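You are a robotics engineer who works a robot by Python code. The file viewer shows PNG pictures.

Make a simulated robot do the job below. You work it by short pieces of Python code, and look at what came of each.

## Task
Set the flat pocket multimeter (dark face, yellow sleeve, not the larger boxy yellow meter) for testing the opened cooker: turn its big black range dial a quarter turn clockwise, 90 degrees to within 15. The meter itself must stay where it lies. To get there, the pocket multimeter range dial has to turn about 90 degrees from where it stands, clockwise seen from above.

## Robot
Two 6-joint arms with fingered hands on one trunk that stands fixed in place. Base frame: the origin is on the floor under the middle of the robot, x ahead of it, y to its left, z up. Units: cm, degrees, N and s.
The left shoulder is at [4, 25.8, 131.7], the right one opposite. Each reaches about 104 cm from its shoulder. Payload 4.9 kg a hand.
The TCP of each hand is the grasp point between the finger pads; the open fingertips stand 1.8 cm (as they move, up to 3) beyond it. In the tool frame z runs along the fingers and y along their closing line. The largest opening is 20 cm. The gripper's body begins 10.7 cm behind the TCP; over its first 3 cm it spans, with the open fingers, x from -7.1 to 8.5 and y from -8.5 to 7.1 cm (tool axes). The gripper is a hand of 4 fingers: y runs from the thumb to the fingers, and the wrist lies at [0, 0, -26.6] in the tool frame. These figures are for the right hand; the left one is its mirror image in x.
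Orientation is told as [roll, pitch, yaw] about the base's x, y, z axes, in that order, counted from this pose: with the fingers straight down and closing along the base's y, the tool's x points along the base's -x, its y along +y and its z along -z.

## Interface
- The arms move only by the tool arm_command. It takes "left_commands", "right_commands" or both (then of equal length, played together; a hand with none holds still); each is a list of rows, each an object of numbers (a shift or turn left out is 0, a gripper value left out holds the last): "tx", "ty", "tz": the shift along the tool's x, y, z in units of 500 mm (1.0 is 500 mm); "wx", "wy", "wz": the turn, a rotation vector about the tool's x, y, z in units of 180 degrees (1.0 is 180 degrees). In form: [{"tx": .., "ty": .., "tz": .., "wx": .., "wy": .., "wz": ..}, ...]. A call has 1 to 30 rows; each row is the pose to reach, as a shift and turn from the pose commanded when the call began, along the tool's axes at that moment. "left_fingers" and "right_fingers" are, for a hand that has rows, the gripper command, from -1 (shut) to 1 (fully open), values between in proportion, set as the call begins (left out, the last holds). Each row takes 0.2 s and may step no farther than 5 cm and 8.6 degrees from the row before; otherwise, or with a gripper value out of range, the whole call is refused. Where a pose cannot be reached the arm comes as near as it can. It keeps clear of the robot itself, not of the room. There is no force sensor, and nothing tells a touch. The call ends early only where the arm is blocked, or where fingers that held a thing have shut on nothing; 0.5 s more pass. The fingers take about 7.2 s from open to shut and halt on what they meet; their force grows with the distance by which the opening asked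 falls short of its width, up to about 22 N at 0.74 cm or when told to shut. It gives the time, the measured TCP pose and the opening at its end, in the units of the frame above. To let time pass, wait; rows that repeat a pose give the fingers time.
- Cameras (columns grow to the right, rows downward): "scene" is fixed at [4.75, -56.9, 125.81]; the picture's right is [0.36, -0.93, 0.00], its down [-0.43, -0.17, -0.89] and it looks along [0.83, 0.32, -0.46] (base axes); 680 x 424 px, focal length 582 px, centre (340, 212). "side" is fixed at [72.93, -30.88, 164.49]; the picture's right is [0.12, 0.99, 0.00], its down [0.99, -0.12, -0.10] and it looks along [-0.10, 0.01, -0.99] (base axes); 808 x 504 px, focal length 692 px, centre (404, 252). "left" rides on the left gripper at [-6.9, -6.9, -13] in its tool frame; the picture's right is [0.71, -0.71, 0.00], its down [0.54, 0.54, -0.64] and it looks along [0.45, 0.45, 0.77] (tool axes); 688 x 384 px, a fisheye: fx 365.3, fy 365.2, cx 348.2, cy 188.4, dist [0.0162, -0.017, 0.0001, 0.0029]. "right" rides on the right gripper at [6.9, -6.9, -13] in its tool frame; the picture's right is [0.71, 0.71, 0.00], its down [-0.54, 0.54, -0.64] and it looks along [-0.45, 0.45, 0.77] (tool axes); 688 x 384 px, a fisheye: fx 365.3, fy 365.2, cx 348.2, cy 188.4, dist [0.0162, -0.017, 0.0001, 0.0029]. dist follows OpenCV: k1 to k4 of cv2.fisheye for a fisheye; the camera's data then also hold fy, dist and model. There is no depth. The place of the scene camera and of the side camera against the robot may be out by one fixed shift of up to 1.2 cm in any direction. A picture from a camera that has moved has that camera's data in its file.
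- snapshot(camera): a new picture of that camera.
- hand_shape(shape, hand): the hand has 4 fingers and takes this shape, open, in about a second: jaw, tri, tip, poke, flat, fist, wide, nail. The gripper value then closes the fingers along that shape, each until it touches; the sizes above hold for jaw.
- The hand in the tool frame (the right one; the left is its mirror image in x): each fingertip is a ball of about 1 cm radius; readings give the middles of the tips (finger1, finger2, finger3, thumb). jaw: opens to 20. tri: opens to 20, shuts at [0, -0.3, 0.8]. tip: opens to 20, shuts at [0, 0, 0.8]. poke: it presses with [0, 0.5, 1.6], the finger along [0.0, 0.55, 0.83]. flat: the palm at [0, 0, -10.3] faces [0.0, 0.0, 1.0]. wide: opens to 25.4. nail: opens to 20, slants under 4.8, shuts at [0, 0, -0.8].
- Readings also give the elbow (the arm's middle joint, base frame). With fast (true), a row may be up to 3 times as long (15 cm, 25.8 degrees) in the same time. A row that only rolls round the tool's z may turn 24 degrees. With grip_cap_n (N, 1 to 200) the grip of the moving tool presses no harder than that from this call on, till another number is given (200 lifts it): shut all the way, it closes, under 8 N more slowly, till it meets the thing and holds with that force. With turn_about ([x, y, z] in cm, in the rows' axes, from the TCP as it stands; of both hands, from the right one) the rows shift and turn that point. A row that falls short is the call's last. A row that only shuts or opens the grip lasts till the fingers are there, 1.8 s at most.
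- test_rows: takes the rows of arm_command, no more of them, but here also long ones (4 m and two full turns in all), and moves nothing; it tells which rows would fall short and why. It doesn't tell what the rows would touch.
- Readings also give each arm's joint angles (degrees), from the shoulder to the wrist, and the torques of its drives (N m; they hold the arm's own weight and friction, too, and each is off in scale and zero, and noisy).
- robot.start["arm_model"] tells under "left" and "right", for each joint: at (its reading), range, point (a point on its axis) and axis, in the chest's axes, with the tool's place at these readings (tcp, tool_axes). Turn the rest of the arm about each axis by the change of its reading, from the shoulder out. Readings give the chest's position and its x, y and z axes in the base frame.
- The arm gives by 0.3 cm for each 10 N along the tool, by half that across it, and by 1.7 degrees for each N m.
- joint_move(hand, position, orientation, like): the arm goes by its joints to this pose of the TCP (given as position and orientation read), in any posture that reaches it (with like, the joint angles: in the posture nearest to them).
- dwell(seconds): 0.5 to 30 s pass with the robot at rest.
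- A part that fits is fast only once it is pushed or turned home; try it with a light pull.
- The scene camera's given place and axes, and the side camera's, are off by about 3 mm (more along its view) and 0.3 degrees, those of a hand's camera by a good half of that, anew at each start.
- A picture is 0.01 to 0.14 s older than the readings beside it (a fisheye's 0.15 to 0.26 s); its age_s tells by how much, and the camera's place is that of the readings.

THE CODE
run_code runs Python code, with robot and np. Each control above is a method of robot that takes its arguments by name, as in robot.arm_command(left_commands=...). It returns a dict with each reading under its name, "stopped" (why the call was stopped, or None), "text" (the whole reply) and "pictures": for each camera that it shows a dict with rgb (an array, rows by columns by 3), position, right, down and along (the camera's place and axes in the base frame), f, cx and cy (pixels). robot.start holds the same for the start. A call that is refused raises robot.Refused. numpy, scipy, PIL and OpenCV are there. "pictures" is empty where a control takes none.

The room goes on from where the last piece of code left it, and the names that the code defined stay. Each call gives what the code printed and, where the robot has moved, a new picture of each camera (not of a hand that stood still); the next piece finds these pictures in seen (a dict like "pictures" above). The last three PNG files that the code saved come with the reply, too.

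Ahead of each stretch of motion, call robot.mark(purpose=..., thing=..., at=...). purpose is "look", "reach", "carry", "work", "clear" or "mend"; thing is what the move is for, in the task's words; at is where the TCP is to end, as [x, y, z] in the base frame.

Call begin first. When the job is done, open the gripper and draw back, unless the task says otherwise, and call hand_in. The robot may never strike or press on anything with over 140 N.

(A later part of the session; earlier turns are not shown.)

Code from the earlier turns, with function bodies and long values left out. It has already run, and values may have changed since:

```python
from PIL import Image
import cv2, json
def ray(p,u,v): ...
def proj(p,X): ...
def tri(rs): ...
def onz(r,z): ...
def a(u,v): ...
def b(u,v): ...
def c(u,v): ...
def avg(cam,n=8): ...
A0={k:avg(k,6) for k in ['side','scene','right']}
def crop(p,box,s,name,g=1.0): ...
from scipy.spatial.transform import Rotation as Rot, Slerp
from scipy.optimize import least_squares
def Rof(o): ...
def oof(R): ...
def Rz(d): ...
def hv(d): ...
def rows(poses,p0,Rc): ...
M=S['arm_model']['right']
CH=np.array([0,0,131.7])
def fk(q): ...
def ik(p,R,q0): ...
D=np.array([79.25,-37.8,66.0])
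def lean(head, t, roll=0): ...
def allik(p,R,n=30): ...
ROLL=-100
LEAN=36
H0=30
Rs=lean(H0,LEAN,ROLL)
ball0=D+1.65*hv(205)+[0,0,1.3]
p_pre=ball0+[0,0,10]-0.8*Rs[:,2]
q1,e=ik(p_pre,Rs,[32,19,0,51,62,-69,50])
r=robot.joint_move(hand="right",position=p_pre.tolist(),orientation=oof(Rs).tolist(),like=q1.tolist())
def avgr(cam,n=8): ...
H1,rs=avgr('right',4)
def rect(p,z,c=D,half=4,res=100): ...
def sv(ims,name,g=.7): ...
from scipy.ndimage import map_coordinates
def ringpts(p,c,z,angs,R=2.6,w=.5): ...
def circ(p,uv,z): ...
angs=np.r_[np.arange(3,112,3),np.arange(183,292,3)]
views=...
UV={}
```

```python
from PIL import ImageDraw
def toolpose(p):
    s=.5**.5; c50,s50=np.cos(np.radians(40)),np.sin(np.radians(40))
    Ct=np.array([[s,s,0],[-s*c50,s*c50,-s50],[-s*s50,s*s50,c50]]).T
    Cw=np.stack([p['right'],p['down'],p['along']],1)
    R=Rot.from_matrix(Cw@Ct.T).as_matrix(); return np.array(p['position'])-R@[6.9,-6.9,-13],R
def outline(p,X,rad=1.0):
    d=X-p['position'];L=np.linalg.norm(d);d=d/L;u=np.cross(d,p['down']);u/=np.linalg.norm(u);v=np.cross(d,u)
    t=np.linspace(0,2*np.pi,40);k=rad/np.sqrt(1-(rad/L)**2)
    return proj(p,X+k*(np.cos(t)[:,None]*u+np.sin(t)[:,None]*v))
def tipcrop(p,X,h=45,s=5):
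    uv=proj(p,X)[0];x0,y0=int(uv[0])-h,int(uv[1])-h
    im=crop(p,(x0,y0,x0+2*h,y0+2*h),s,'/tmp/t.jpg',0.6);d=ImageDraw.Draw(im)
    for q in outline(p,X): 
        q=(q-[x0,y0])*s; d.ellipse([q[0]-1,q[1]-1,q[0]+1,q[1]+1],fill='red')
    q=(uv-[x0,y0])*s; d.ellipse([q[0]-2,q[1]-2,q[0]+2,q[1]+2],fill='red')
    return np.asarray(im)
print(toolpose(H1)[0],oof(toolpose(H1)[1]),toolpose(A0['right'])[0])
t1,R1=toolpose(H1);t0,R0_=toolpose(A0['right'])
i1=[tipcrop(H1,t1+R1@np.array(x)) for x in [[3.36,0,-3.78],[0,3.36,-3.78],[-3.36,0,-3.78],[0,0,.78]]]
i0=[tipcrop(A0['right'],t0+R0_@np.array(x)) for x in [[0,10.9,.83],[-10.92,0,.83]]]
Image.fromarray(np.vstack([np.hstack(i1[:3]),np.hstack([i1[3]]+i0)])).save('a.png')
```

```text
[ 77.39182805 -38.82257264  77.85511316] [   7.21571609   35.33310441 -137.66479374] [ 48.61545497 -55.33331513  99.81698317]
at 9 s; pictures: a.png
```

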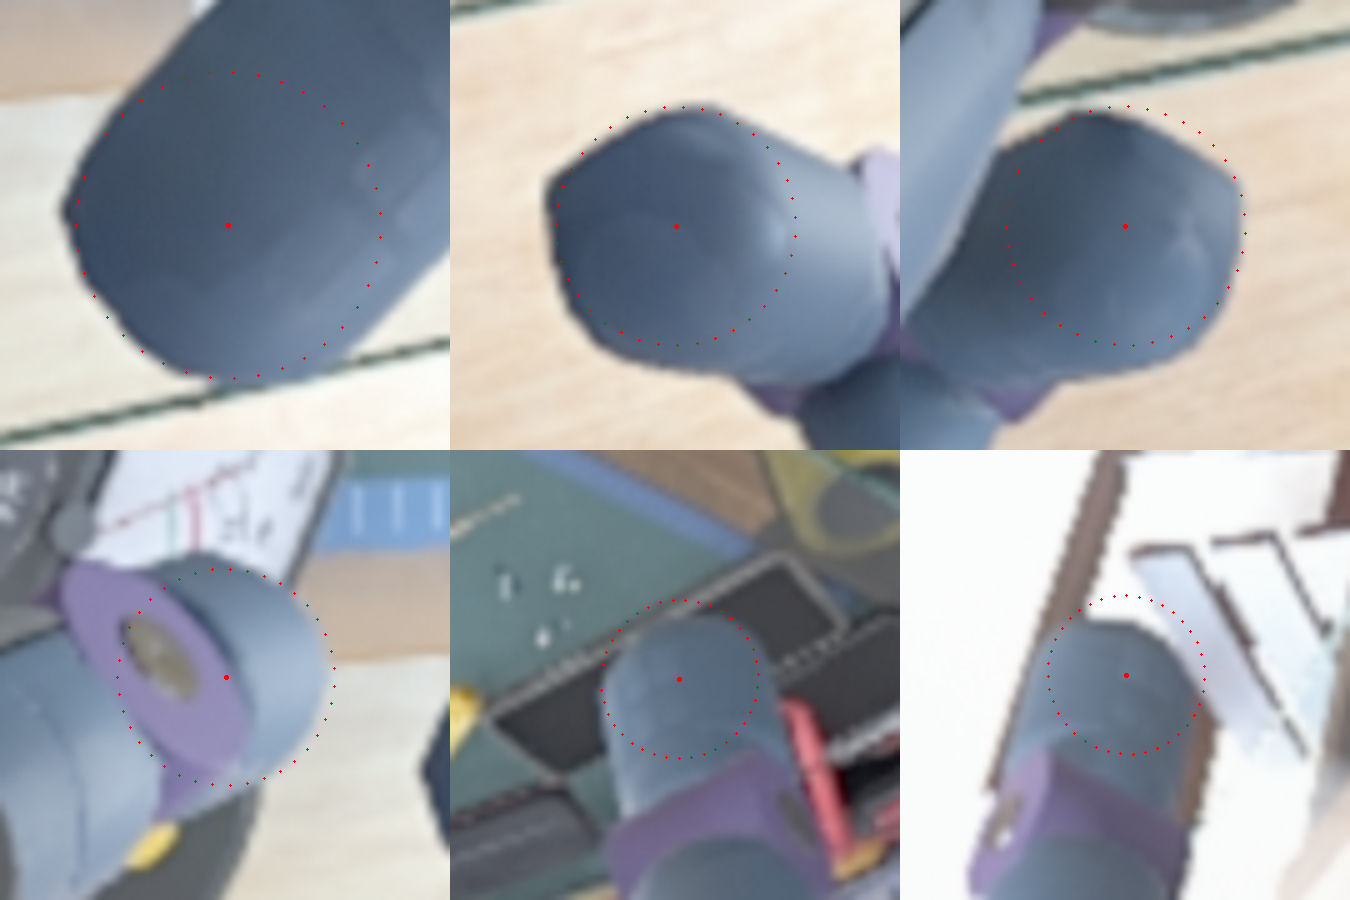

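```python
s_=.5**.5; c4,s4=np.cos(np.radians(40)),np.sin(np.radians(40))
Ct=np.array([[s_,s_,0],[-s_*c4,s_*c4,-s4],[-s_*s4,s_*s4,c4]]).T
def fixcam(p,tcp,R):
    q=dict(p);C=R@Ct;q['position']=tcp+R@[6.9,-6.9,-13];q['right'],q['down'],q['along']=C.T;q['cx']=p['cx']-2.0;return q
H1c=fixcam(H1,p_pre,Rs)
for z in (65.7,65.5,65.3): print(z,circ(H1c,UV['H1'],z))
ZF=65.55
cams={'H1':H1c,'side':A0['side'],'H0':A0['right'],'scene':A0['scene']}
C={k:np.r_[circ(cams[k],UV[k],ZF)[0][:2],ZF] for k in cams}
W={'H1':(242+673/12-.5,72+556/12-.5),'side':(335+377/18-.5,349+567/18-.5),'scene':(370+568/22-.5,303+245/22-.5),'H0':(365+362/22-.5,193+522/22-.5)}
rr=[]
for k in W:
    o,d=ray(cams[k],*W[k]); rr.append((o-C[k],d))
w,e=tri(rr);print('white',w,e,np.degrees(np.arctan2(w[1],w[0])),np.hypot(*w[:2]))
def model(c,h,rd=1.43,hd=.35,L=1.36,wb=.29,hb=1.2):
    t=np.arange(0,360,8);pts=[c+rd*hv(a)+[0,0,hd] for a in t]
    for z in (hb,):
        for s in np.linspace(-L,L,15):
            for q in (-wb,wb): pts.append(c+s*hv(h)+q*hv(h+90)+[0,0,z])
    return np.array(pts)
def over(p,c,pts,half,s):
    uv=proj(p,c)[0];x0,y0=int(uv[0])-half,int(uv[1])-half
    im=crop(p,(x0,y0,x0+2*half,y0+2*half),s,'/tmp/t.jpg',0.55);d=ImageDraw.Draw(im)
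    for q in proj(p,pts):
        q=(q+.5-[x0,y0])*s; d.ellipse([q[0]-1.2,q[1]-1.2,q[0]+1.2,q[1]+1.2],fill='red')
    return np.asarray(im)
ims=[over(cams[k],C[k],model(C[k],-33.5),h,s) for k,h,s in (('H1',30,10),('side',15,20),('scene',15,20),('H0',15,20))]
Image.fromarray(np.vstack([np.hstack(ims[:2]),np.hstack(ims[2:])])).save('a.png')
```

```text
65.7 (array([ 78.83832576, -37.49420344,   2.58756893]), np.float64(0.016537725634974475))
65.5 (array([ 78.90114624, -37.52588264,   2.60742318]), np.float64(0.016664876290597225))
65.3 (array([ 78.9639667 , -37.55756181,   2.62727739]), np.float64(0.016792028894948376))
white [ 0.73276802 -0.54516949  1.21707571] [0.02, 0.02, 0.07, 0.07] -36.64874866127048 0.9133229122072692
at 9 s; pictures: a.png
```

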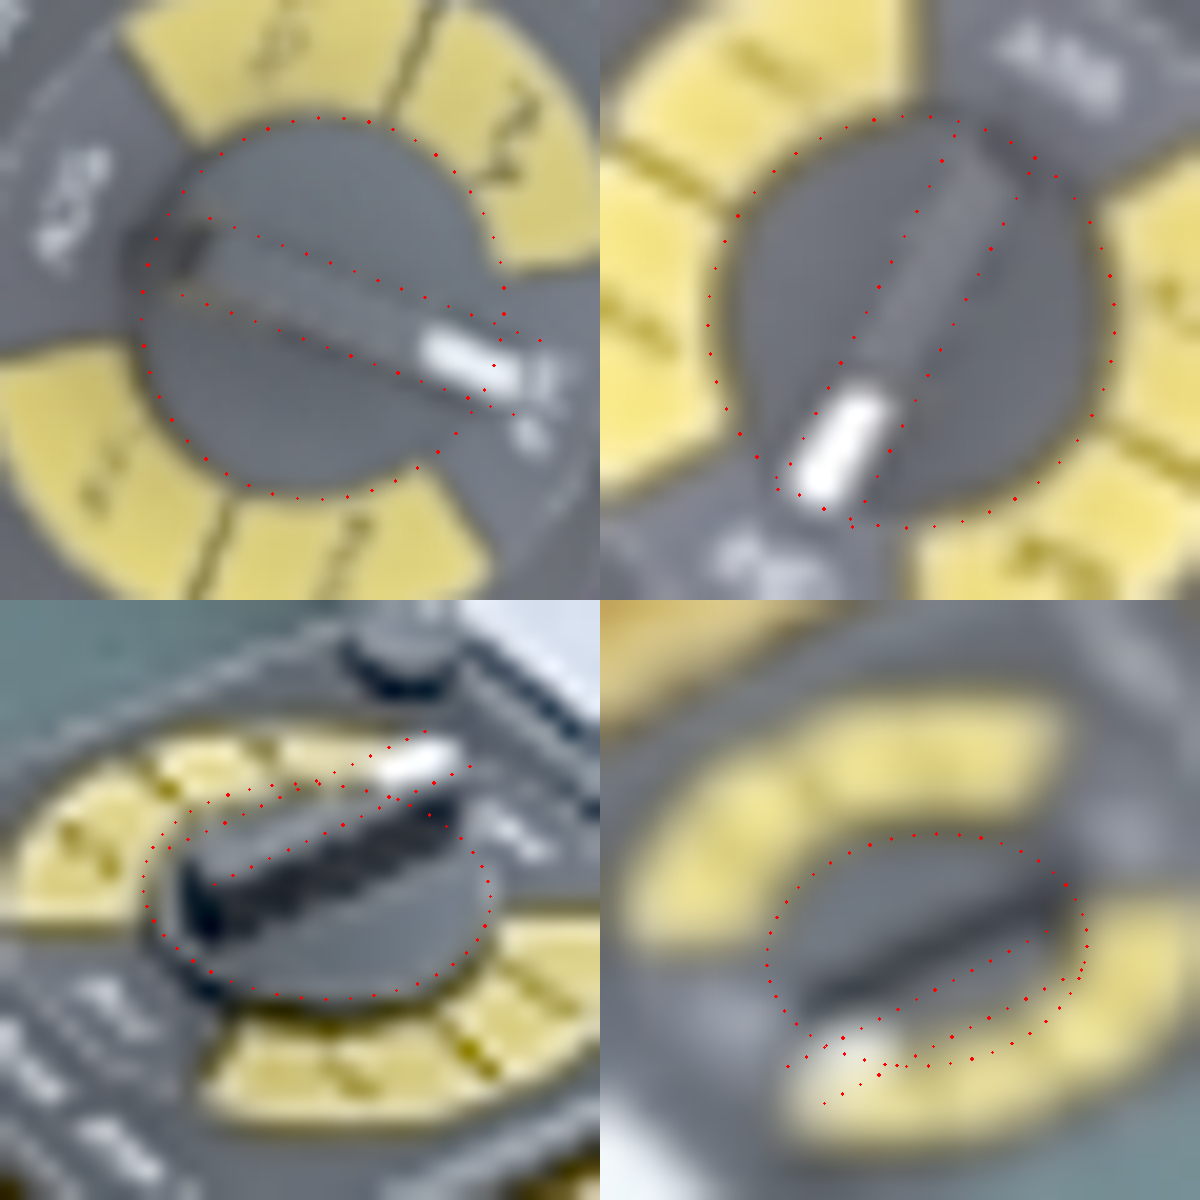

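```python
cur=dict(p=p_pre.copy(),R=Rs.copy())
def go(poses,**k):
    r=robot.arm_command(right_commands=rows(poses,cur['p'],cur['R']),**k)
    cur['p'],cur['R']=np.array(poses[-1][0]),poses[-1][1]
    print('stopped',r['stopped'],'cmd',cur['p'].round(2),oof(cur['R']).round(1))
    for n in ('position','orientation','fingertips','joint angles','joint torques'): print(' ',n,r['right_'+n])
    return r
def ease(n): return (1-np.cos(np.pi*np.arange(1,n+1)/n))/2
def line(p,n): 
    p0=cur['p'].copy(); return [(p0+(np.array(p)-p0)*k,cur['R']) for k in ease(n)]
D=np.array([78.88,-37.52,65.55]); HB=-35.; RB=1.65; A_0=206.
ballc=D+RB*hv(A_0)+[0,0,1.36]
robot.mark(purpose="reach",thing="pocket multimeter range dial",at=(ballc-.8*Rs[:,2]).round(1).tolist())
r=go(line(ballc+[0,0,2]-.8*Rs[:,2],7))
H2,_=avgr('right',4); H2c=fixcam(H2,cur['p'],cur['R']); print(toolpose(H2)[0])
c0=D[:2]
for it in range(2):
    uv=ringpts(H2c,c0,65.55,np.r_[np.arange(3,112,3),np.arange(265,292,3)]); x,e=circ(H2c,uv,65.55); c0=x[:2]
print(x,e,len(uv))
Image.fromarray(over(H2c,D,np.vstack([model(D,HB),[D+2.6*hv(a) for a in range(0,360,6)]]),70,7)).save('a.png')
```

```text
stopped None cmd [ 76.99 -38.48  69.56] [   7.2   35.4 -137.7]
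  position [76.93, -38.51, 69.54]
  orientation [7.3, 35.4, -137.8]
  fingertips [[3.35, 0.01, -3.74], [-0.03, 3.36, -3.82], [-3.4, -0.05, -3.79], [0.0, -0.03, 0.77]]
  joint angles [34.7, 16.9, 0.0, 39.0, 61.6, -60.6, 38.4]
  joint torques [25.16, 7.03, -0.71, 11.52, 0.74, 0.8, -0.07]
[ 76.98977032 -38.47230482  69.59497321]
[ 78.98896247 -37.8320139    2.67636328] 0.038604040677330816 35
at 10 s; pictures: scene, right, side, a.png
```

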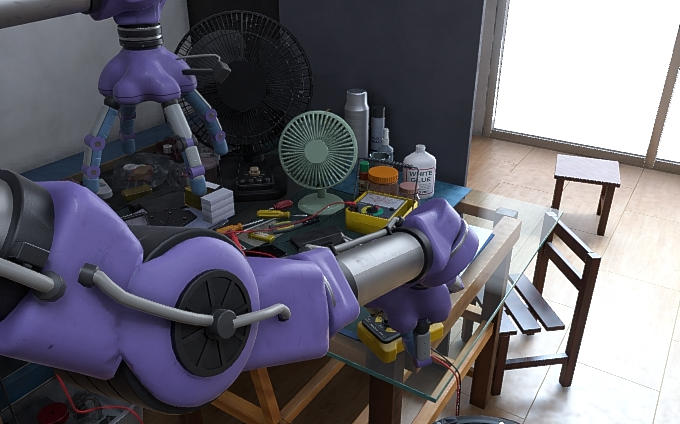

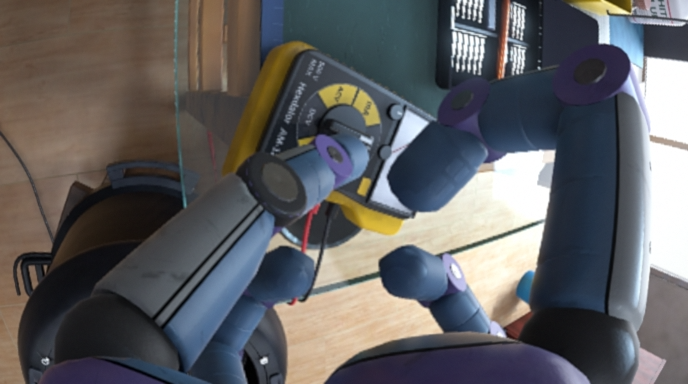

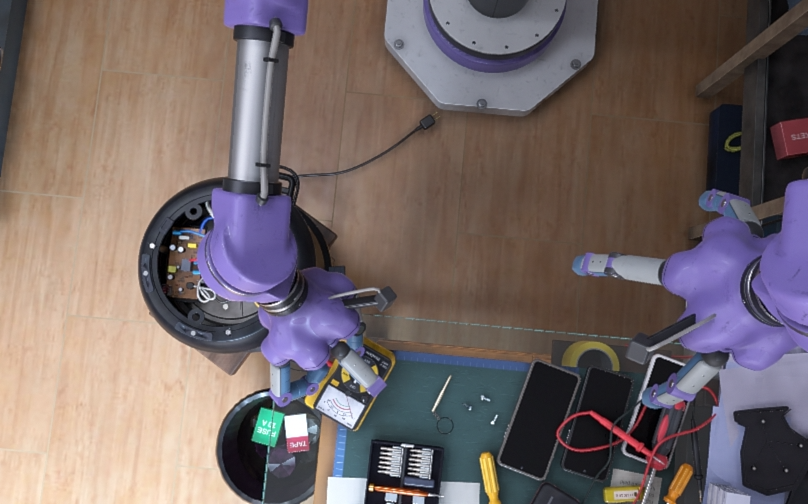

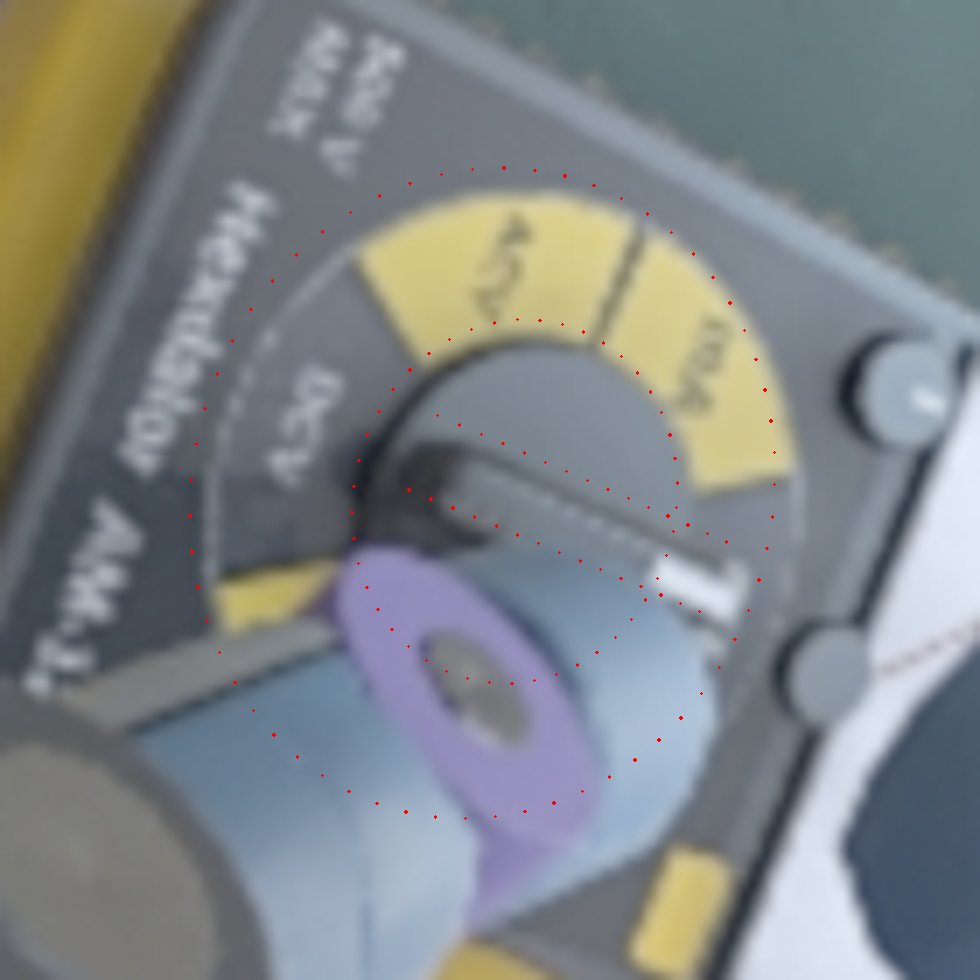

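```python
from scipy.ndimage import gaussian_filter
def gray(p): 
    x=np.asarray(p['rgb'],float); return x[...,:2].mean(2)
def samp(p,X,g=None):
    uv=proj(p,X); return map_coordinates(gray(p) if g is None else g,[uv[:,1],uv[:,0]],order=1)
# face points in meter coordinates (u along the long axis, v to its left)
g=np.arange(-5,5,.05);U,V=[x.ravel() for x in np.meshgrid(g,g)]
rad=np.hypot(U,V)
face=(rad>1.85)&(U>-4.2)&(U<1.9)&(abs(V)<2.85)
def facefit(p,mask,ref,x0,sig,free='xyzh',sc=1.):
    u,v=U[mask]*sc,V[mask]*sc;t=ref[mask];gi=gaussian_filter(gray(p),sig);x0=np.array(x0,float);idx=['xyzh'.index(k) for k in free]
    def f(y):
        x=x0.copy();x[idx]+=y
        X=x[:3]+u[:,None]*hv(x[3])+v[:,None]*hv(x[3]+90);s=samp(p,X,gi)
        A=np.stack([t,t*u,t*v,u,v,np.ones_like(t)],1);return s-A@np.linalg.lstsq(A,s,rcond=None)[0]
    s=least_squares(f,np.zeros(len(idx)));x=x0.copy();x[idx]+=s.x;return x.round(3),np.std(s.fun).round(1)
Xs=C['side']+U[:,None]*hv(-35)+V[:,None]*hv(55)
ref=samp(A0['side'],Xs,gaussian_filter(gray(A0['side']),.8))
m1=face&~((U>1)&(abs(V)<.6)); m2=face&((V>.6)|((U<-1.5)&(V>-1.0)))
for nm,p,m,sg in (('H1',H1,m1,1.4),('H1c',H1c,m1,1.4),('H1c m2',H1c,m2,1.4),('H2',H2,m2,2.1),('H2c',H2c,m2,2.1)):
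    print(nm,facefit(p,m,ref,[78.9,-37.6,65.55,-35],sg),facefit(p,m,ref,[78.9,-37.6,65.55,-35],sg,'xyh'),facefit(p,m,ref,[78.8,-37.6,65.95,-35],sg,'xyh'))
print(oof(toolpose(H2)[1]),oof(toolpose(H1)[1]),oof(Rs))
```

```text
H1 (array([ 78.707, -37.553,  65.599, -34.597]), np.float64(6.5)) (array([ 78.719, -37.559,  65.55 , -34.598]), np.float64(6.5)) (array([ 78.622, -37.51 ,  65.95 , -34.586]), np.float64(7.5))
H1c (array([ 78.797, -37.483,  65.762, -34.593]), np.float64(6.5)) (array([ 78.849, -37.51 ,  65.55 , -34.588]), np.float64(6.9)) (array([ 78.751, -37.46 ,  65.95 , -34.583]), np.float64(6.8))
H1c m2 (array([ 78.726, -37.479,  65.967, -34.804]), np.float64(6.2)) (array([ 78.851, -37.5  ,  65.55 , -34.778]), np.float64(6.7)) (array([ 78.731, -37.48 ,  65.95 , -34.799]), np.float64(6.2))
H2 (array([ 78.583, -37.635,  66.136, -35.187]), np.float64(9.3)) (array([ 78.866, -37.698,  65.55 , -35.102]), np.float64(10.2)) (array([ 78.673, -37.655,  65.95 , -35.117]), np.float64(9.4))
H2c (array([ 78.658, -37.656,  66.179, -35.104]), np.float64(9.2)) (array([ 78.965, -37.724,  65.55 , -35.015]), np.float64(10.3)) (array([ 78.77 , -37.681,  65.95 , -35.029]), np.float64(9.4))
[   7.1994177    35.41127144 -137.71511334] [   7.21571609   35.33310441 -137.66479374] [   7.1906047    35.37008295 -137.7045467 ]
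at 10 s; pictures: none, as the robot has not moved
```

```python
def linepts(p,c,z,angs,R=2.62,w=.25):
    Y=np.asarray(p['rgb'],float)[...,2];out=[];rr=np.linspace(R-w,R+w,101)
    for an in angs:
        v=0
        for da in (-2,-1,0,1,2):
            uv=proj(p,np.r_[c,z]+rr[:,None]*hv(an+da));v=v+map_coordinates(Y,[uv[:,1],uv[:,0]],order=3)
        v=v-np.linspace(v[:10].mean(),v[-10:].mean(),101);i=np.argmax(gaussian_filter(v,5))
        out.append(proj(p,np.r_[c,z]+rr[i]*hv(an))[0])
    return np.array(out)
an=np.r_[np.arange(120,172,4),np.arange(-30,-7,3)]
l1=linepts(H1c,[78.87,-37.52],65.55,np.r_[an,np.arange(-60,-44,3)]);l2=linepts(H2c,[79.0,-37.74],65.55,an)
y2=ringpts(H2c,[79.0,-37.74],65.55,np.r_[np.arange(0,50,3),np.arange(60,112,3),178,180])
for z in (65.55,65.75,65.95,66.15):
    print(z,'line1',circ(H1c,l1,z)[0].round(3),'yel1',circ(H1c,UV['H1'],z)[0].round(3),'line2',circ(H2c,l2,z)[0].round(3),'yel2',circ(H2c,y2,z)[0].round(3),'both2',[np.round(x,3) for x in circ(H2c,np.vstack([l2,y2]),z)])
sv([rect(H1c,65.95,[78.76,-37.46],5,50),rect(H2c,65.95,[78.79,-37.69],5,50),rect(A0['side'],65.95,[79.41,-38.01],5,50)],'a.png')
```

```text
65.55 line1 [ 78.867 -37.533   2.595] yel1 [ 78.885 -37.518   2.602] line2 [ 79.032 -37.769   2.633] yel2 [ 79.022 -37.781   2.623] both2 [array([ 79.019, -37.789,   2.632]), np.float64(0.012)]
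65.75 line1 [ 78.804 -37.502   2.575] yel1 [ 78.823 -37.486   2.583] line2 [ 78.934 -37.717   2.603] yel2 [ 78.924 -37.728   2.593] both2 [array([ 78.921, -37.736,   2.602]), np.float64(0.012)]
65.95 line1 [ 78.742 -37.47    2.556] yel1 [ 78.76  -37.455   2.563] line2 [ 78.836 -37.665   2.574] yel2 [ 78.826 -37.676   2.564] both2 [array([ 78.823, -37.684,   2.573]), np.float64(0.012)]
66.15 line1 [ 78.679 -37.438   2.536] yel1 [ 78.697 -37.423   2.543] line2 [ 78.738 -37.613   2.544] yel2 [ 78.728 -37.624   2.534] both2 [array([ 78.725, -37.631,   2.543]), np.float64(0.012)]
at 10 s; pictures: a.png
```

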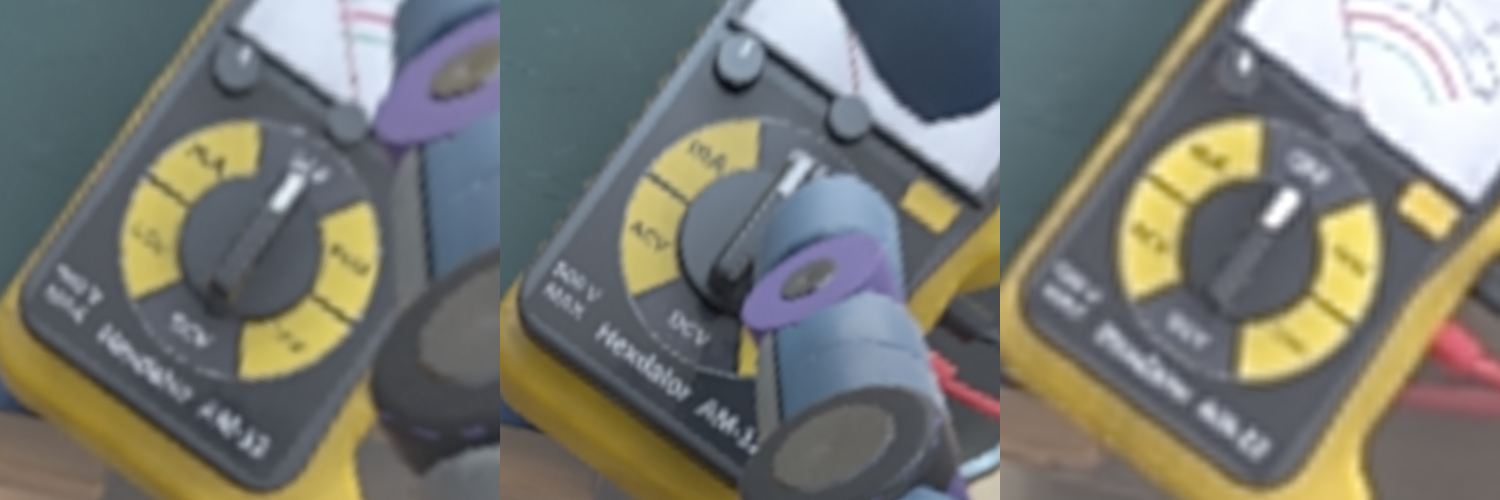

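```python
D=np.array([78.85,-37.70,65.9]); A_0=208.; RB=1.63
ballc=D+RB*hv(A_0)+[0,0,1.15]
robot.mark(purpose="reach",thing="pocket multimeter range dial",at=(ballc-.8*Rs[:,2]).round(1).tolist())
p0=cur['p'].copy(); p1=ballc-.8*Rs[:,2]
r=go([(p0+(p1-p0)*[kx,kx,kz],Rs) for kx,kz in ((.5,.15),(1,.45),(1,.72),(1,.9),(1,1))])
H3,_=avgr('right',4); H3c=fixcam(H3,cur['p'],cur['R']); print(toolpose(H3)[0])
def ringfit(p,c,z):
    for it in range(2):
        l=linepts(p,c,z,np.r_[np.arange(120,165,4),np.arange(-30,-7,3)]);y=ringpts(p,c,z,np.r_[np.arange(0,50,3),np.arange(60,112,3)])
        x,e=circ(p,np.vstack([l,y]),z);c=x[:2]
    return x.round(3),round(e,3)
print(ringfit(H3c,D[:2],65.9))
Image.fromarray(over(H3c,D,np.vstack([model(D,HB),[D+2.58*hv(a) for a in range(0,360,6)]]),70,7)).save('a.png')
```

```text
stopped None cmd [ 77.  -38.7  67.7] [   7.2   35.4 -137.7]
  position [77.02, -38.7, 67.79]
  orientation [7.4, 35.4, -137.8]
  fingertips [[3.35, 0.01, -3.74], [-0.03, 3.36, -3.82], [-3.4, -0.05, -3.79], [-0.03, 0.0, 0.78]]
  joint angles [37.4, 16.5, 0.0, 32.0, 62.4, -57.0, 33.0]
  joint torques [24.07, 7.53, -0.76, 10.13, 0.63, 0.69, 0.03]
[ 76.98549994 -38.87112803  67.77118649]
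(array([ 78.802, -37.634,   2.569]), np.float64(0.012))
at 12 s; pictures: scene, right, side, a.png
```

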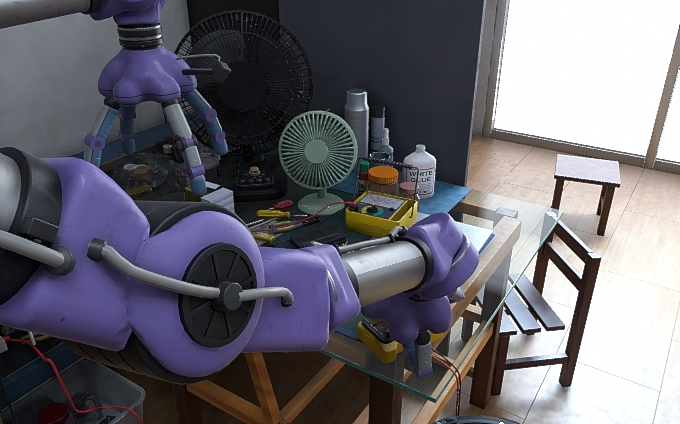

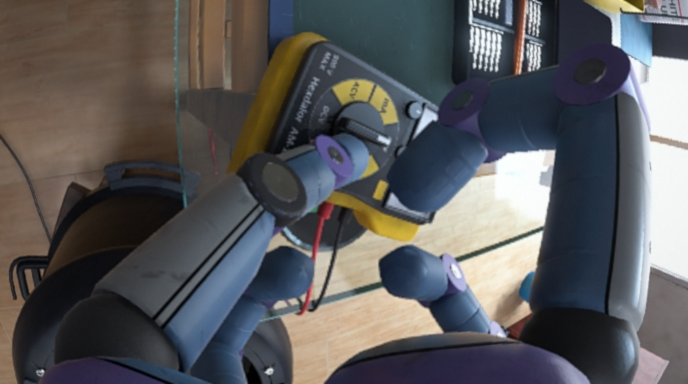

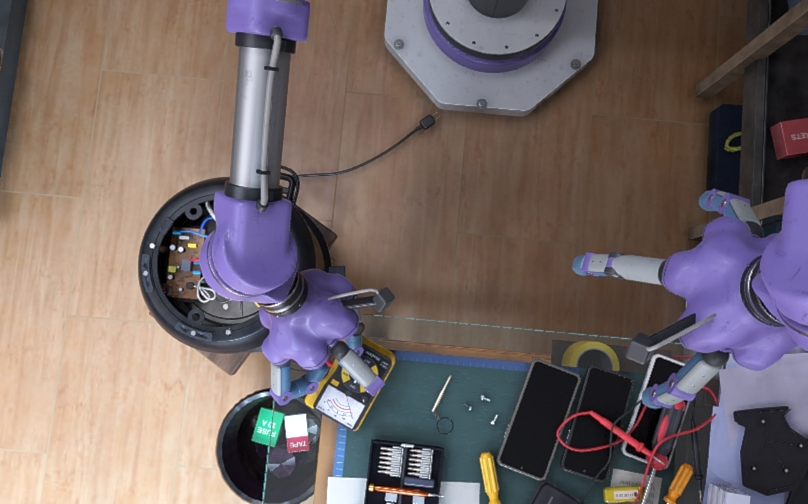

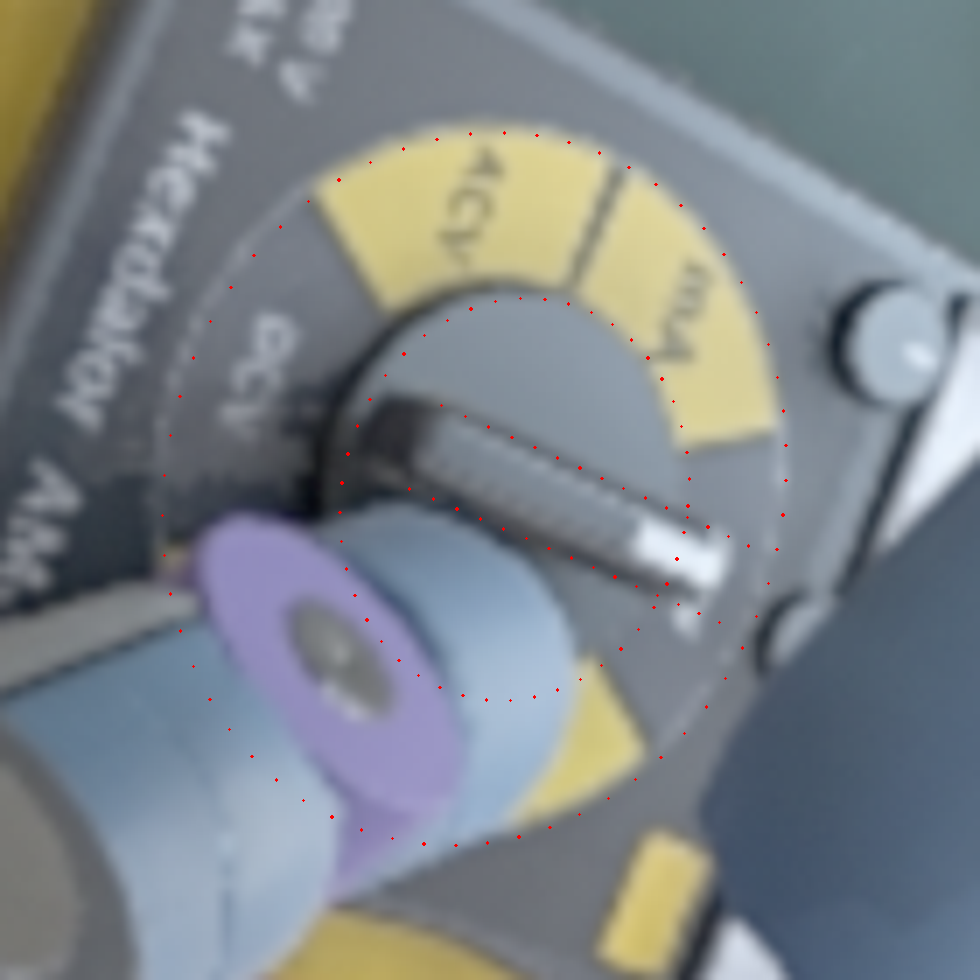

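```python
ZB=ballc[2]-0.15; KH=77/92
def tp(th,z=None,Dc=None,rb=None):
    Dc=D if Dc is None else Dc
    R=lean(H0-KH*th,LEAN,ROLL); ball=np.r_[Dc[:2],0]+(RB if rb is None else rb)*hv(A_0-th)+[0,0,ZB if z is None else z]
    return ball-.8*R[:,2],R
t=robot.test_rows(right_commands=rows([tp(x) for x in np.linspace(0,100,21)],cur['p'],cur['R']))['text'];print(t)
if 'would fall short' not in t:
    robot.mark(purpose="work",thing="pocket multimeter range dial",at=tp(92)[0].round(1).tolist())
    r=go([tp(0)]+[tp(32*k) for k in ease(8)])
    H4,_=avgr('right',4); H4c=fixcam(H4,cur['p'],cur['R']); print(toolpose(H4)[0])
    Image.fromarray(over(H4c,D,np.vstack([model(D,HB-32),[D+2.58*hv(a) for a in range(0,360,6)]]),70,7)).save('a.png')
```

```text
every row is in reach
right fingertips at the last pose, as now bent (base frame): [[78.8, -35.8, 72.6], [74.3, -36.3, 71.0], [74.7, -32.1, 68.7], [78.3, -36.1, 67.0]]
stopped None cmd [ 76.75 -37.61  67.55] [   7.2   35.4 -164.5]
  position [76.7, -37.71, 67.67]
  orientation [7.2, 35.4, -164.4]
  fingertips [[3.35, 0.01, -3.74], [-0.03, 3.36, -3.82], [-3.4, -0.05, -3.79], [0.02, 0.03, 0.79]]
  joint angles [26.3, 11.3, 0.0, 51.4, 32.4, -50.2, 78.2]
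  joint torques [21.16, 3.95, -0.48, 10.51, 0.46, 0.83, 0.08]
[ 76.72392539 -37.68854613  67.75752737]
at 14 s; pictures: scene, right, side, a.png
```

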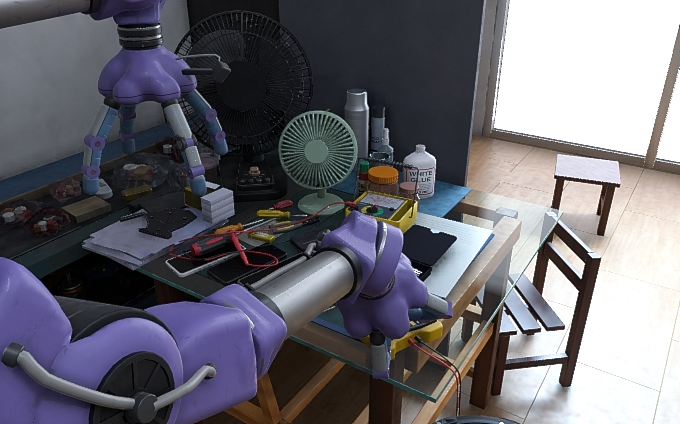

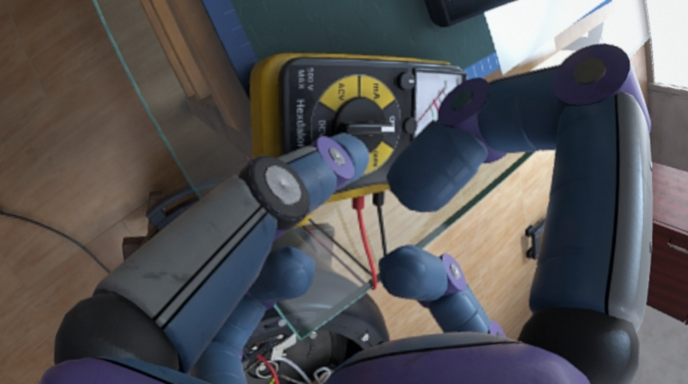

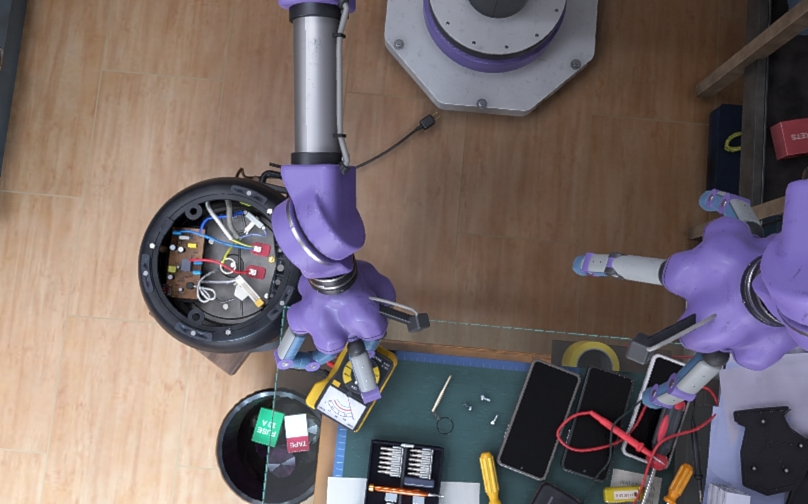

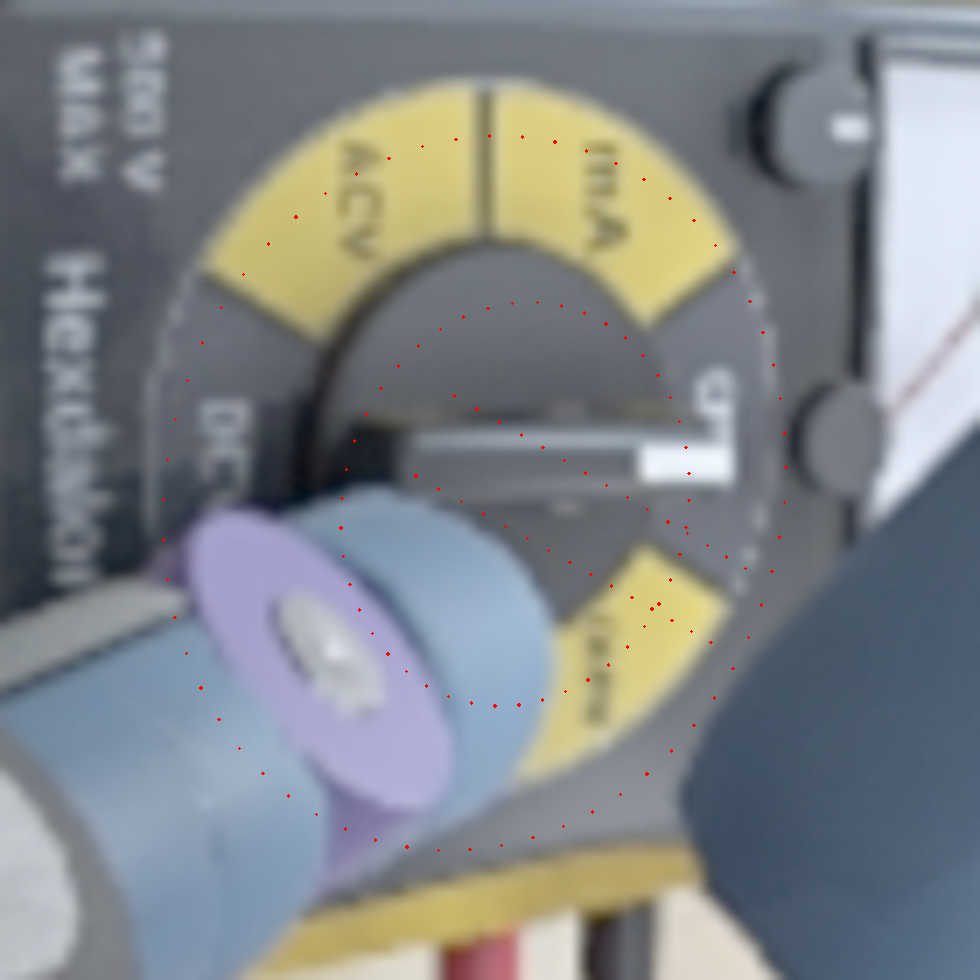

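```python
S4,_=avgr('side',6)
sv([rect(A0['side'],65.9,[80.4,-39.0],9,35),rect(S4,65.9,[80.4,-39.0],9,35)],'a.png')
def meterpose(Sn,mask_fn,x0=(0,0,0)):
    c0=np.array([79.415,-38.015,65.9]); g=np.arange(-6,8.5,.08);u,v=[x.ravel() for x in np.meshgrid(g,g)]
    m=mask_fn(u,v);u,v=u[m],v[m]
    t=samp(A0['side'],c0+u[:,None]*hv(-35)+v[:,None]*hv(55),gaussian_filter(gray(A0['side']),1));gi=gaussian_filter(gray(Sn),1)
    def f(x):
        s=samp(Sn,c0+[x[0],x[1],0]+u[:,None]*hv(-35+x[2])+v[:,None]*hv(55+x[2]),gi);return s-t*x[3]-x[4]
    s=least_squares(f,list(x0)+[1,0],loss='soft_l1',f_scale=5);return s.x.round(2),np.std(s.fun).round(1)
print(meterpose(S4,lambda u,v:(u>3)&(u<7.5)&(v<1.0)&(v>-4.5)))
print(facefit(H4c,m2,ref,[79,-37.3,65.9,-39],2.2,'xyh'),facefit(H3c,m2,ref,[78.8,-37.6,65.9,-35],2.2,'xyh'))
sv([rect(H3c,65.9,D,5,60),rect(H4c,65.9,D,5,60)],'b.png')
sv([rect(H3c,67.1,D,3,100),rect(H4c,67.1,D,3,100)],'c.png')
```

```text
(array([ 0.15,  0.16, -0.5 ,  1.  , -1.44]), np.float64(5.5))
(array([ 78.89 , -37.288,  65.9  , -39.121]), np.float64(12.7)) (array([ 78.743, -37.635,  65.9  , -35.2  ]), np.float64(9.3))
at 14 s; pictures: a.png, b.png, c.png
```

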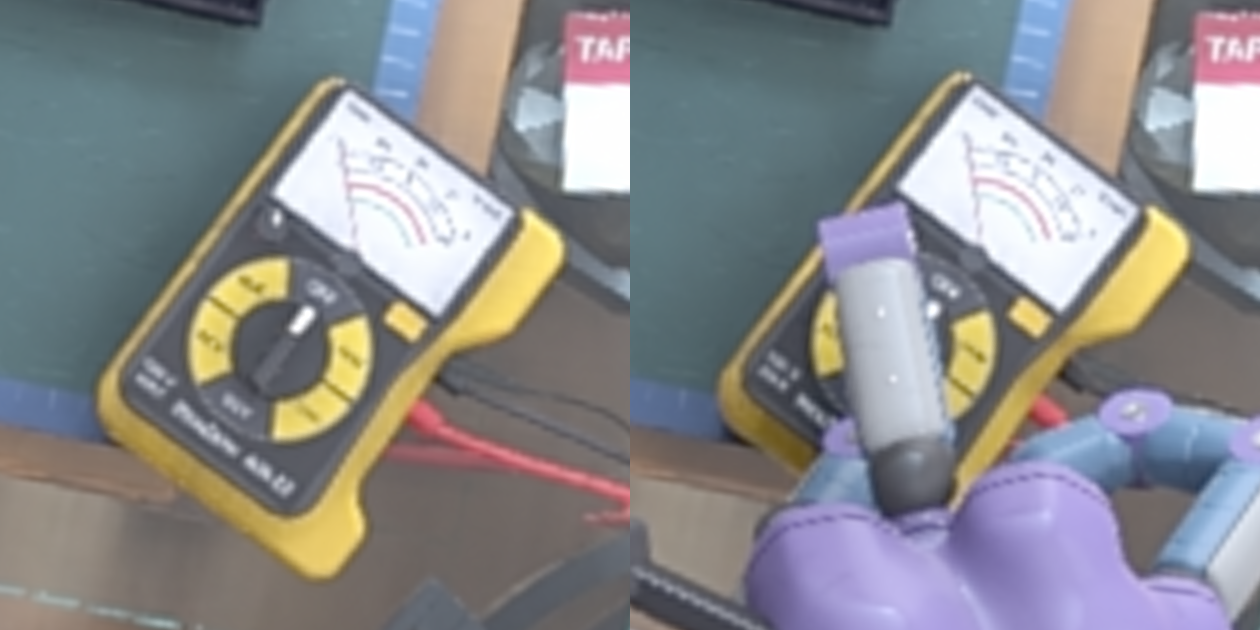

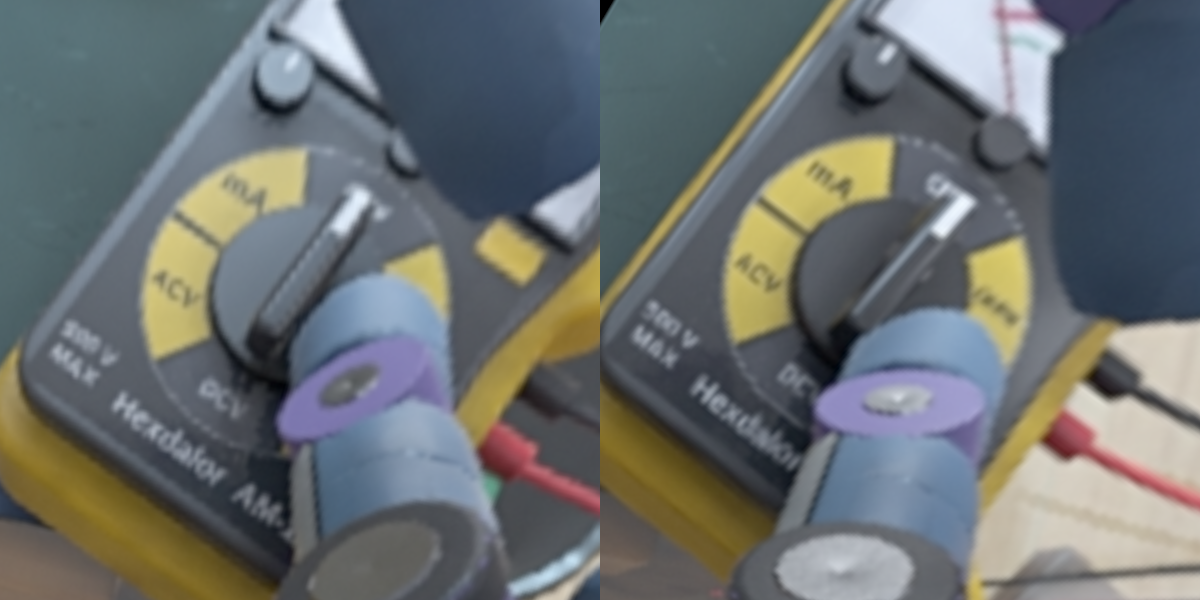

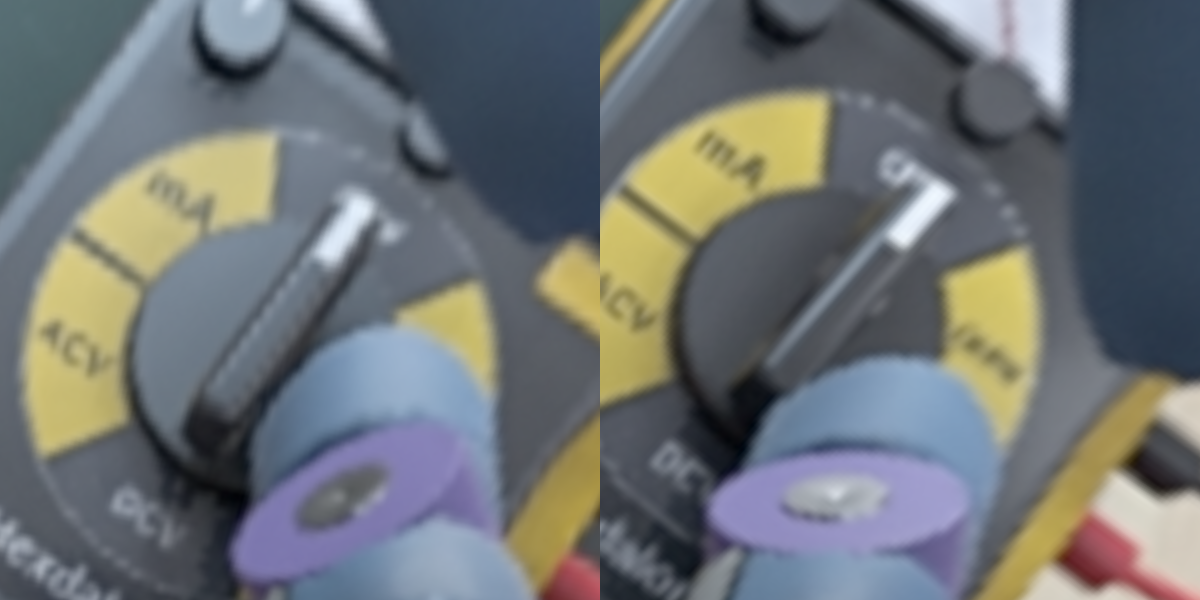

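```python
def fkall(q):
    R=np.eye(3);t=np.zeros(3);pts=[];axs=[]
    for i in range(7):
        ax=np.array(M['axis'][i]);pt=np.array(M['point'][i]);pts.append(R@pt+t+CH);axs.append(R@ax)
        if np.linalg.norm(ax)<.5: continue
        Ri=Rot.from_rotvec(ax/np.linalg.norm(ax)*np.radians(q[i]-M['at'][i])).as_matrix()
        t=t+R@(pt-Ri@pt);R=R@Ri
    return R@np.array(M['tcp'])+t+CH,R@np.array(M['tool_axes']).T,np.array(pts),np.array(axs)
data=[([-24.0,114.4,0,101.7,-91.1,72.5,107.4],[14.94,18.96,-0.6,-3.8,-0.05,0.07,0.03]),
([31.1,19.5,0,56.4,62.6,-73.7,53.3],[24.02,8.93,-0.29,11.52,0.78,0.71,0.03]),
([34.7,16.9,0,39.0,61.6,-60.6,38.4],[25.16,7.03,-0.71,11.52,0.74,0.8,-0.07]),
([37.4,16.5,0,32.0,62.4,-57.0,33.0],[24.07,7.53,-0.76,10.13,0.63,0.69,0.03]),
([26.3,11.3,0,51.4,32.4,-50.2,78.2],[21.16,3.95,-0.48,10.51,0.46,0.83,0.08])]
IDX=[0,1,3,4,5,6]
def Jp(q,X=None,upto=7):
    p,R,pts,axs=fkall(q); X=p+.8*R[:,2] if X is None else X
    J=np.cross(axs,X-pts)/100;J[upto:]=0;return J[IDX]
def greg(q):
    p,R,pts,axs=fkall(q)
    return np.stack([Jp(q,pts[3],2)[:,2],Jp(q,pts[5],4)[:,2],Jp(q,p-13*R[:,2])[:,2]],1)
A=np.vstack([greg(q) for q,t in data[:3]]);y=np.concatenate([np.array(t)[IDX] for q,t in data[:3]]);w=np.tile([1,1,1.5,6,6,6],3)
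gw=np.linalg.lstsq(A*w[:,None],y*w,rcond=None)[0];print(gw)
def force(q,t):
    res=np.array(t)[IDX]-greg(q)@gw;J=Jp(q);w=np.array([1,1,1.5,6,6,6.])
    F=np.linalg.solve((J*w[:,None]**2).T@J+.01*np.eye(3),(J*w[:,None]**2).T@res)
    print('res',res.round(2),'force by hand',F.round(1),'Jz',J[:,2].round(2))
for q,t in data: force(q,t)
print(Jp(data[-1][0]).round(2))
```

```text
[34.51292547 14.04784581 13.74200313]
res [-0.66  0.74 -0.19 -0.05  0.07  0.03] force by hand [-0.4 -0.4 -0. ] Jz [ 0.45  0.27 -0.13 -0.   -0.   -0.  ]
res [-0.8   0.79  0.14  0.07 -0.14  0.03] force by hand [-1.4 -0.1  0.9] Jz [ 0.74  0.11  0.5   0.1   0.12 -0.  ]
res [-0.26 -0.27  0.56  0.01  0.09 -0.07] force by hand [ 0.5  0.1 -0.1] Jz [ 0.73  0.1   0.49  0.11  0.1  -0.  ]
res [-1.83  0.5  -0.55 -0.1   0.04  0.03] force by hand [ 0.8 -0.3 -2. ] Jz [ 0.74  0.1   0.48  0.11  0.1  -0.  ]
res [-2.41 -1.42 -1.03  0.27 -0.12  0.08] force by hand [ 1.5  1.5 -3.4] Jz [ 0.73  0.11  0.53  0.03  0.14 -0.  ]
[[ 0.65  0.    0.73]
 [-0.05 -0.9   0.11]
 [ 0.33  0.07  0.53]
 [ 0.03  0.18  0.03]
 [ 0.19  0.    0.14]
 [-0.    0.   -0.  ]]
at 14 s; pictures: none, as the robot has not moved
```

```python
from matplotlib.path import Path as MP
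```

```text
Traceback (most recent call last):
  File "code18", line 2, in <module>
    from matplotlib.path import Path as MP
ModuleNotFoundError: No module named 'matplotlib'
at 14 s; pictures: none, as the robot has not moved
```

```python
OCC=np.zeros((384,688),np.uint8)
cv2.fillPoly(OCC,[np.array([(235,160),(262,146),(305,139),(318,130),(345,129),(362,136),(372,156),(366,180),(335,198),(310,222),(200,330),(100,290)]),
 np.array([(383,180),(392,150),(432,116),(440,90),(470,70),(640,30),(660,380),(520,380),(480,180),(440,215),(405,214)])],1)
def vis(p,X):
    uv=np.round(proj(p,X)).astype(int); return OCC[uv[:,1].clip(0,383),uv[:,0].clip(0,687)].max()==0
def analyse(p,c,hm=-35.,hb=None,z=65.8):
    c=np.array(c[:2],float)
    for it in range(4):
        ok=lambda a,w:vis(p,np.r_[c,z]+np.array([2.6-w,2.6,2.6+w])[:,None]*hv(a))
        ya=[hm+s*a for s in(1,-1) for a in np.r_[36:86:3,96:146:3] if ok(hm+s*a,.5)]
        la=[hm+a for a in np.r_[156:206:4,-26:28:4] if ok(hm+a,.3)]
        pts=np.vstack([ringpts(p,c,z,ya),linepts(p,c,z,la)]);x,e=circ(p,pts,z)
        z=p['position'][2]-(p['position'][2]-z)*2.59/x[2];x,e=circ(p,pts,z);c=x[:2]
        Y=gray(p);an=np.linspace(-10,10,201);hs=[]
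        for s in (90,-90):
            if not(ok(hm+s-10,.8) and ok(hm+s+10,.8)): continue
            v=sum(samp(p,np.array([np.r_[c,z]+r_*hv(hm+s+a) for a in an]),Y) for r_ in (2.1,2.2,2.3,2.4))
            hs.append(hm+an[np.argmin(gaussian_filter(v,8))])
        if hs: hm=np.mean(hs)
    out=dict(c=np.r_[c,z].round(2),e=round(e,3),meter=round(hm,1))
    if hb is not None:
        an=hb+np.linspace(-50,50,401);B=np.asarray(p['rgb'],float)[...,2]
        v=sum(samp(p,np.array([np.r_[c,z+1.22]+r_*hv(a) for a in an]),B) for r_ in (.7,.8,.9,1.0,1.1))
        v=(v-(v.max()+np.median(v))/2).clip(0);out['mark']=round((v*an).sum()/v.sum(),1)
    return out
for p in (H1c,H2c,H3c): print(analyse(p,[78.85,-37.6],hb=-35))
print(analyse(H4c,[78.95,-37.3],hb=-38))
print(cur['p']+.8*cur['R'][:,2])
```

```text
{'c': array([ 78.85, -37.5 ,  65.66]), 'e': np.float64(0.017), 'meter': np.float64(-36.1), 'mark': np.float64(-36.2)}
{'c': array([ 78.86, -37.71,  65.87]), 'e': np.float64(0.011), 'meter': np.float64(-36.3), 'mark': np.float64(-34.6)}
{'c': array([ 78.89, -37.67,  65.75]), 'e': np.float64(0.011), 'meter': np.float64(-36.3), 'mark': np.float64(-34.6)}
{'c': array([ 79.08, -37.42,  65.69]), 'e': np.float64(0.013), 'meter': np.float64(-37.6), 'mark': np.float64(-39.1)}
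[ 77.2239706  -37.58629695  66.9       ]
at 14 s; pictures: none, as the robot has not moved
```

```python
T=fixcam(H4,np.zeros(3),np.eye(3))
J=[]
for uv,yy in (((592,72),-1.4),((462,100),-1.15)):
    o,d=ray(T,*uv);X=o+d*(yy-o[1])/d[1];print(X.round(2));J.append(X)
D=np.array([79.03,-37.52,65.87]);RB=1.53;A_0=199.5;H0=34;KH=1.;ROLL=-110;ZC=67.22
def tp(th,N=0.,lift=0.,Ft=0.):
    R=lean(H0-KH*th,LEAN,ROLL); ball=np.r_[D[:2],ZC+lift]+RB*hv(A_0-th)
    F=np.array([0,0,-N])+Ft*hv(A_0-th-90);z=R[:,2]
    ball=ball+.015*F+.015*z*(z@F)+[0,0,-.003*N]
    return ball-.8*z,R
q=np.array([37,16,0,32,62,-57,25.])
for th in (0,10,20,30,45,60,75,87,92):
    p,R=tp(th,20);q,e=ik(p,R,q);p,R=tp(th)
    pts=[p+R@np.array(x)-D for x in ([-3.4,0,-3.8],[-J[1][0],0,J[1][2]],[-J[0][0],0,J[0][2]])]
    print(th,q.round(0),round(e,2),[(round(x@hv(-37),1),round(x@hv(53),1),round(x[2],1)) for x in map(np.array,pts)].__repr__().replace('np.float64',''))
for uv in ((450,105),(388,190),(848,330)):
    x=onz(a(*uv),65.4)-[79.415,-38.015,65.9];print('sleeve',round(x@hv(-36),1),round(x@hv(54),1))
```

```text
[ 9.18 -1.4  -6.23]
[ 6.07 -1.15 -3.32]
0 [ 43.  16.   0.  21.  65. -56.  13.] 0.0 [((-1.5), (-6.7), (3.2)), ((-1.2), (-8.6), (1.3)), ((-1.5), (-12.8), (2.0))]
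10 [ 34.  15.   0.  37.  56. -54.  32.] 0.0 [((-2.6), (-6.3), (3.2)), ((-2.6), (-8.3), (1.3)), ((-3.7), (-12.4), (2.0))]
20 [ 30.  13.   0.  45.  45. -51.  49.] 0.0 [((-3.7), (-5.8), (3.2)), ((-4.0), (-7.7), (1.3)), ((-5.8), (-11.5), (2.0))]
30 [ 28.  11.   0.  49.  33. -49.  66.] 0.0 [((-4.6), (-5.0), (3.2)), ((-5.3), (-6.9), (1.3)), ((-7.7), (-10.3), (2.0))]
45 [ 27.   7.   0.  50.  14. -49.  92.] 0.0 [((-5.7), (-3.7), (3.2)), ((-6.9), (-5.3), (1.3)), ((-10.1), (-8.0), (2.0))]
60 [ 30.   3.   0.  46.  -3. -52. 118.] 0.0 [((-6.5), (-2.1), (3.2)), ((-8.0), (-3.3), (1.3)), ((-11.8), (-5.1), (2.0))]
75 [ 37.  -0.   0.  35. -16. -56. 142.] 0.0 [((-6.8), (-0.3), (3.2)), ((-8.6), (-1.1), (1.3)), ((-12.8), (-1.9), (2.0))]
87 [ 51.  -2.   0.  10. -28. -54. 165.] 0.35 [((-6.7), (1.1), (3.2)), ((-8.7), (0.7), (1.3)), ((-12.9), (0.8), (2.0))]
92 [ 52.  -2.   0.  10. -28. -57. 170.] 1.27 [((-6.6), (1.7), (3.2)), ((-8.6), (1.5), (1.3)), ((-12.7), (1.9), (2.0))]
sleeve -4.6 -4.9
sleeve -2.8 -5.1
sleeve -4.6 3.3
at 14 s; pictures: none, as the robot has not moved
```

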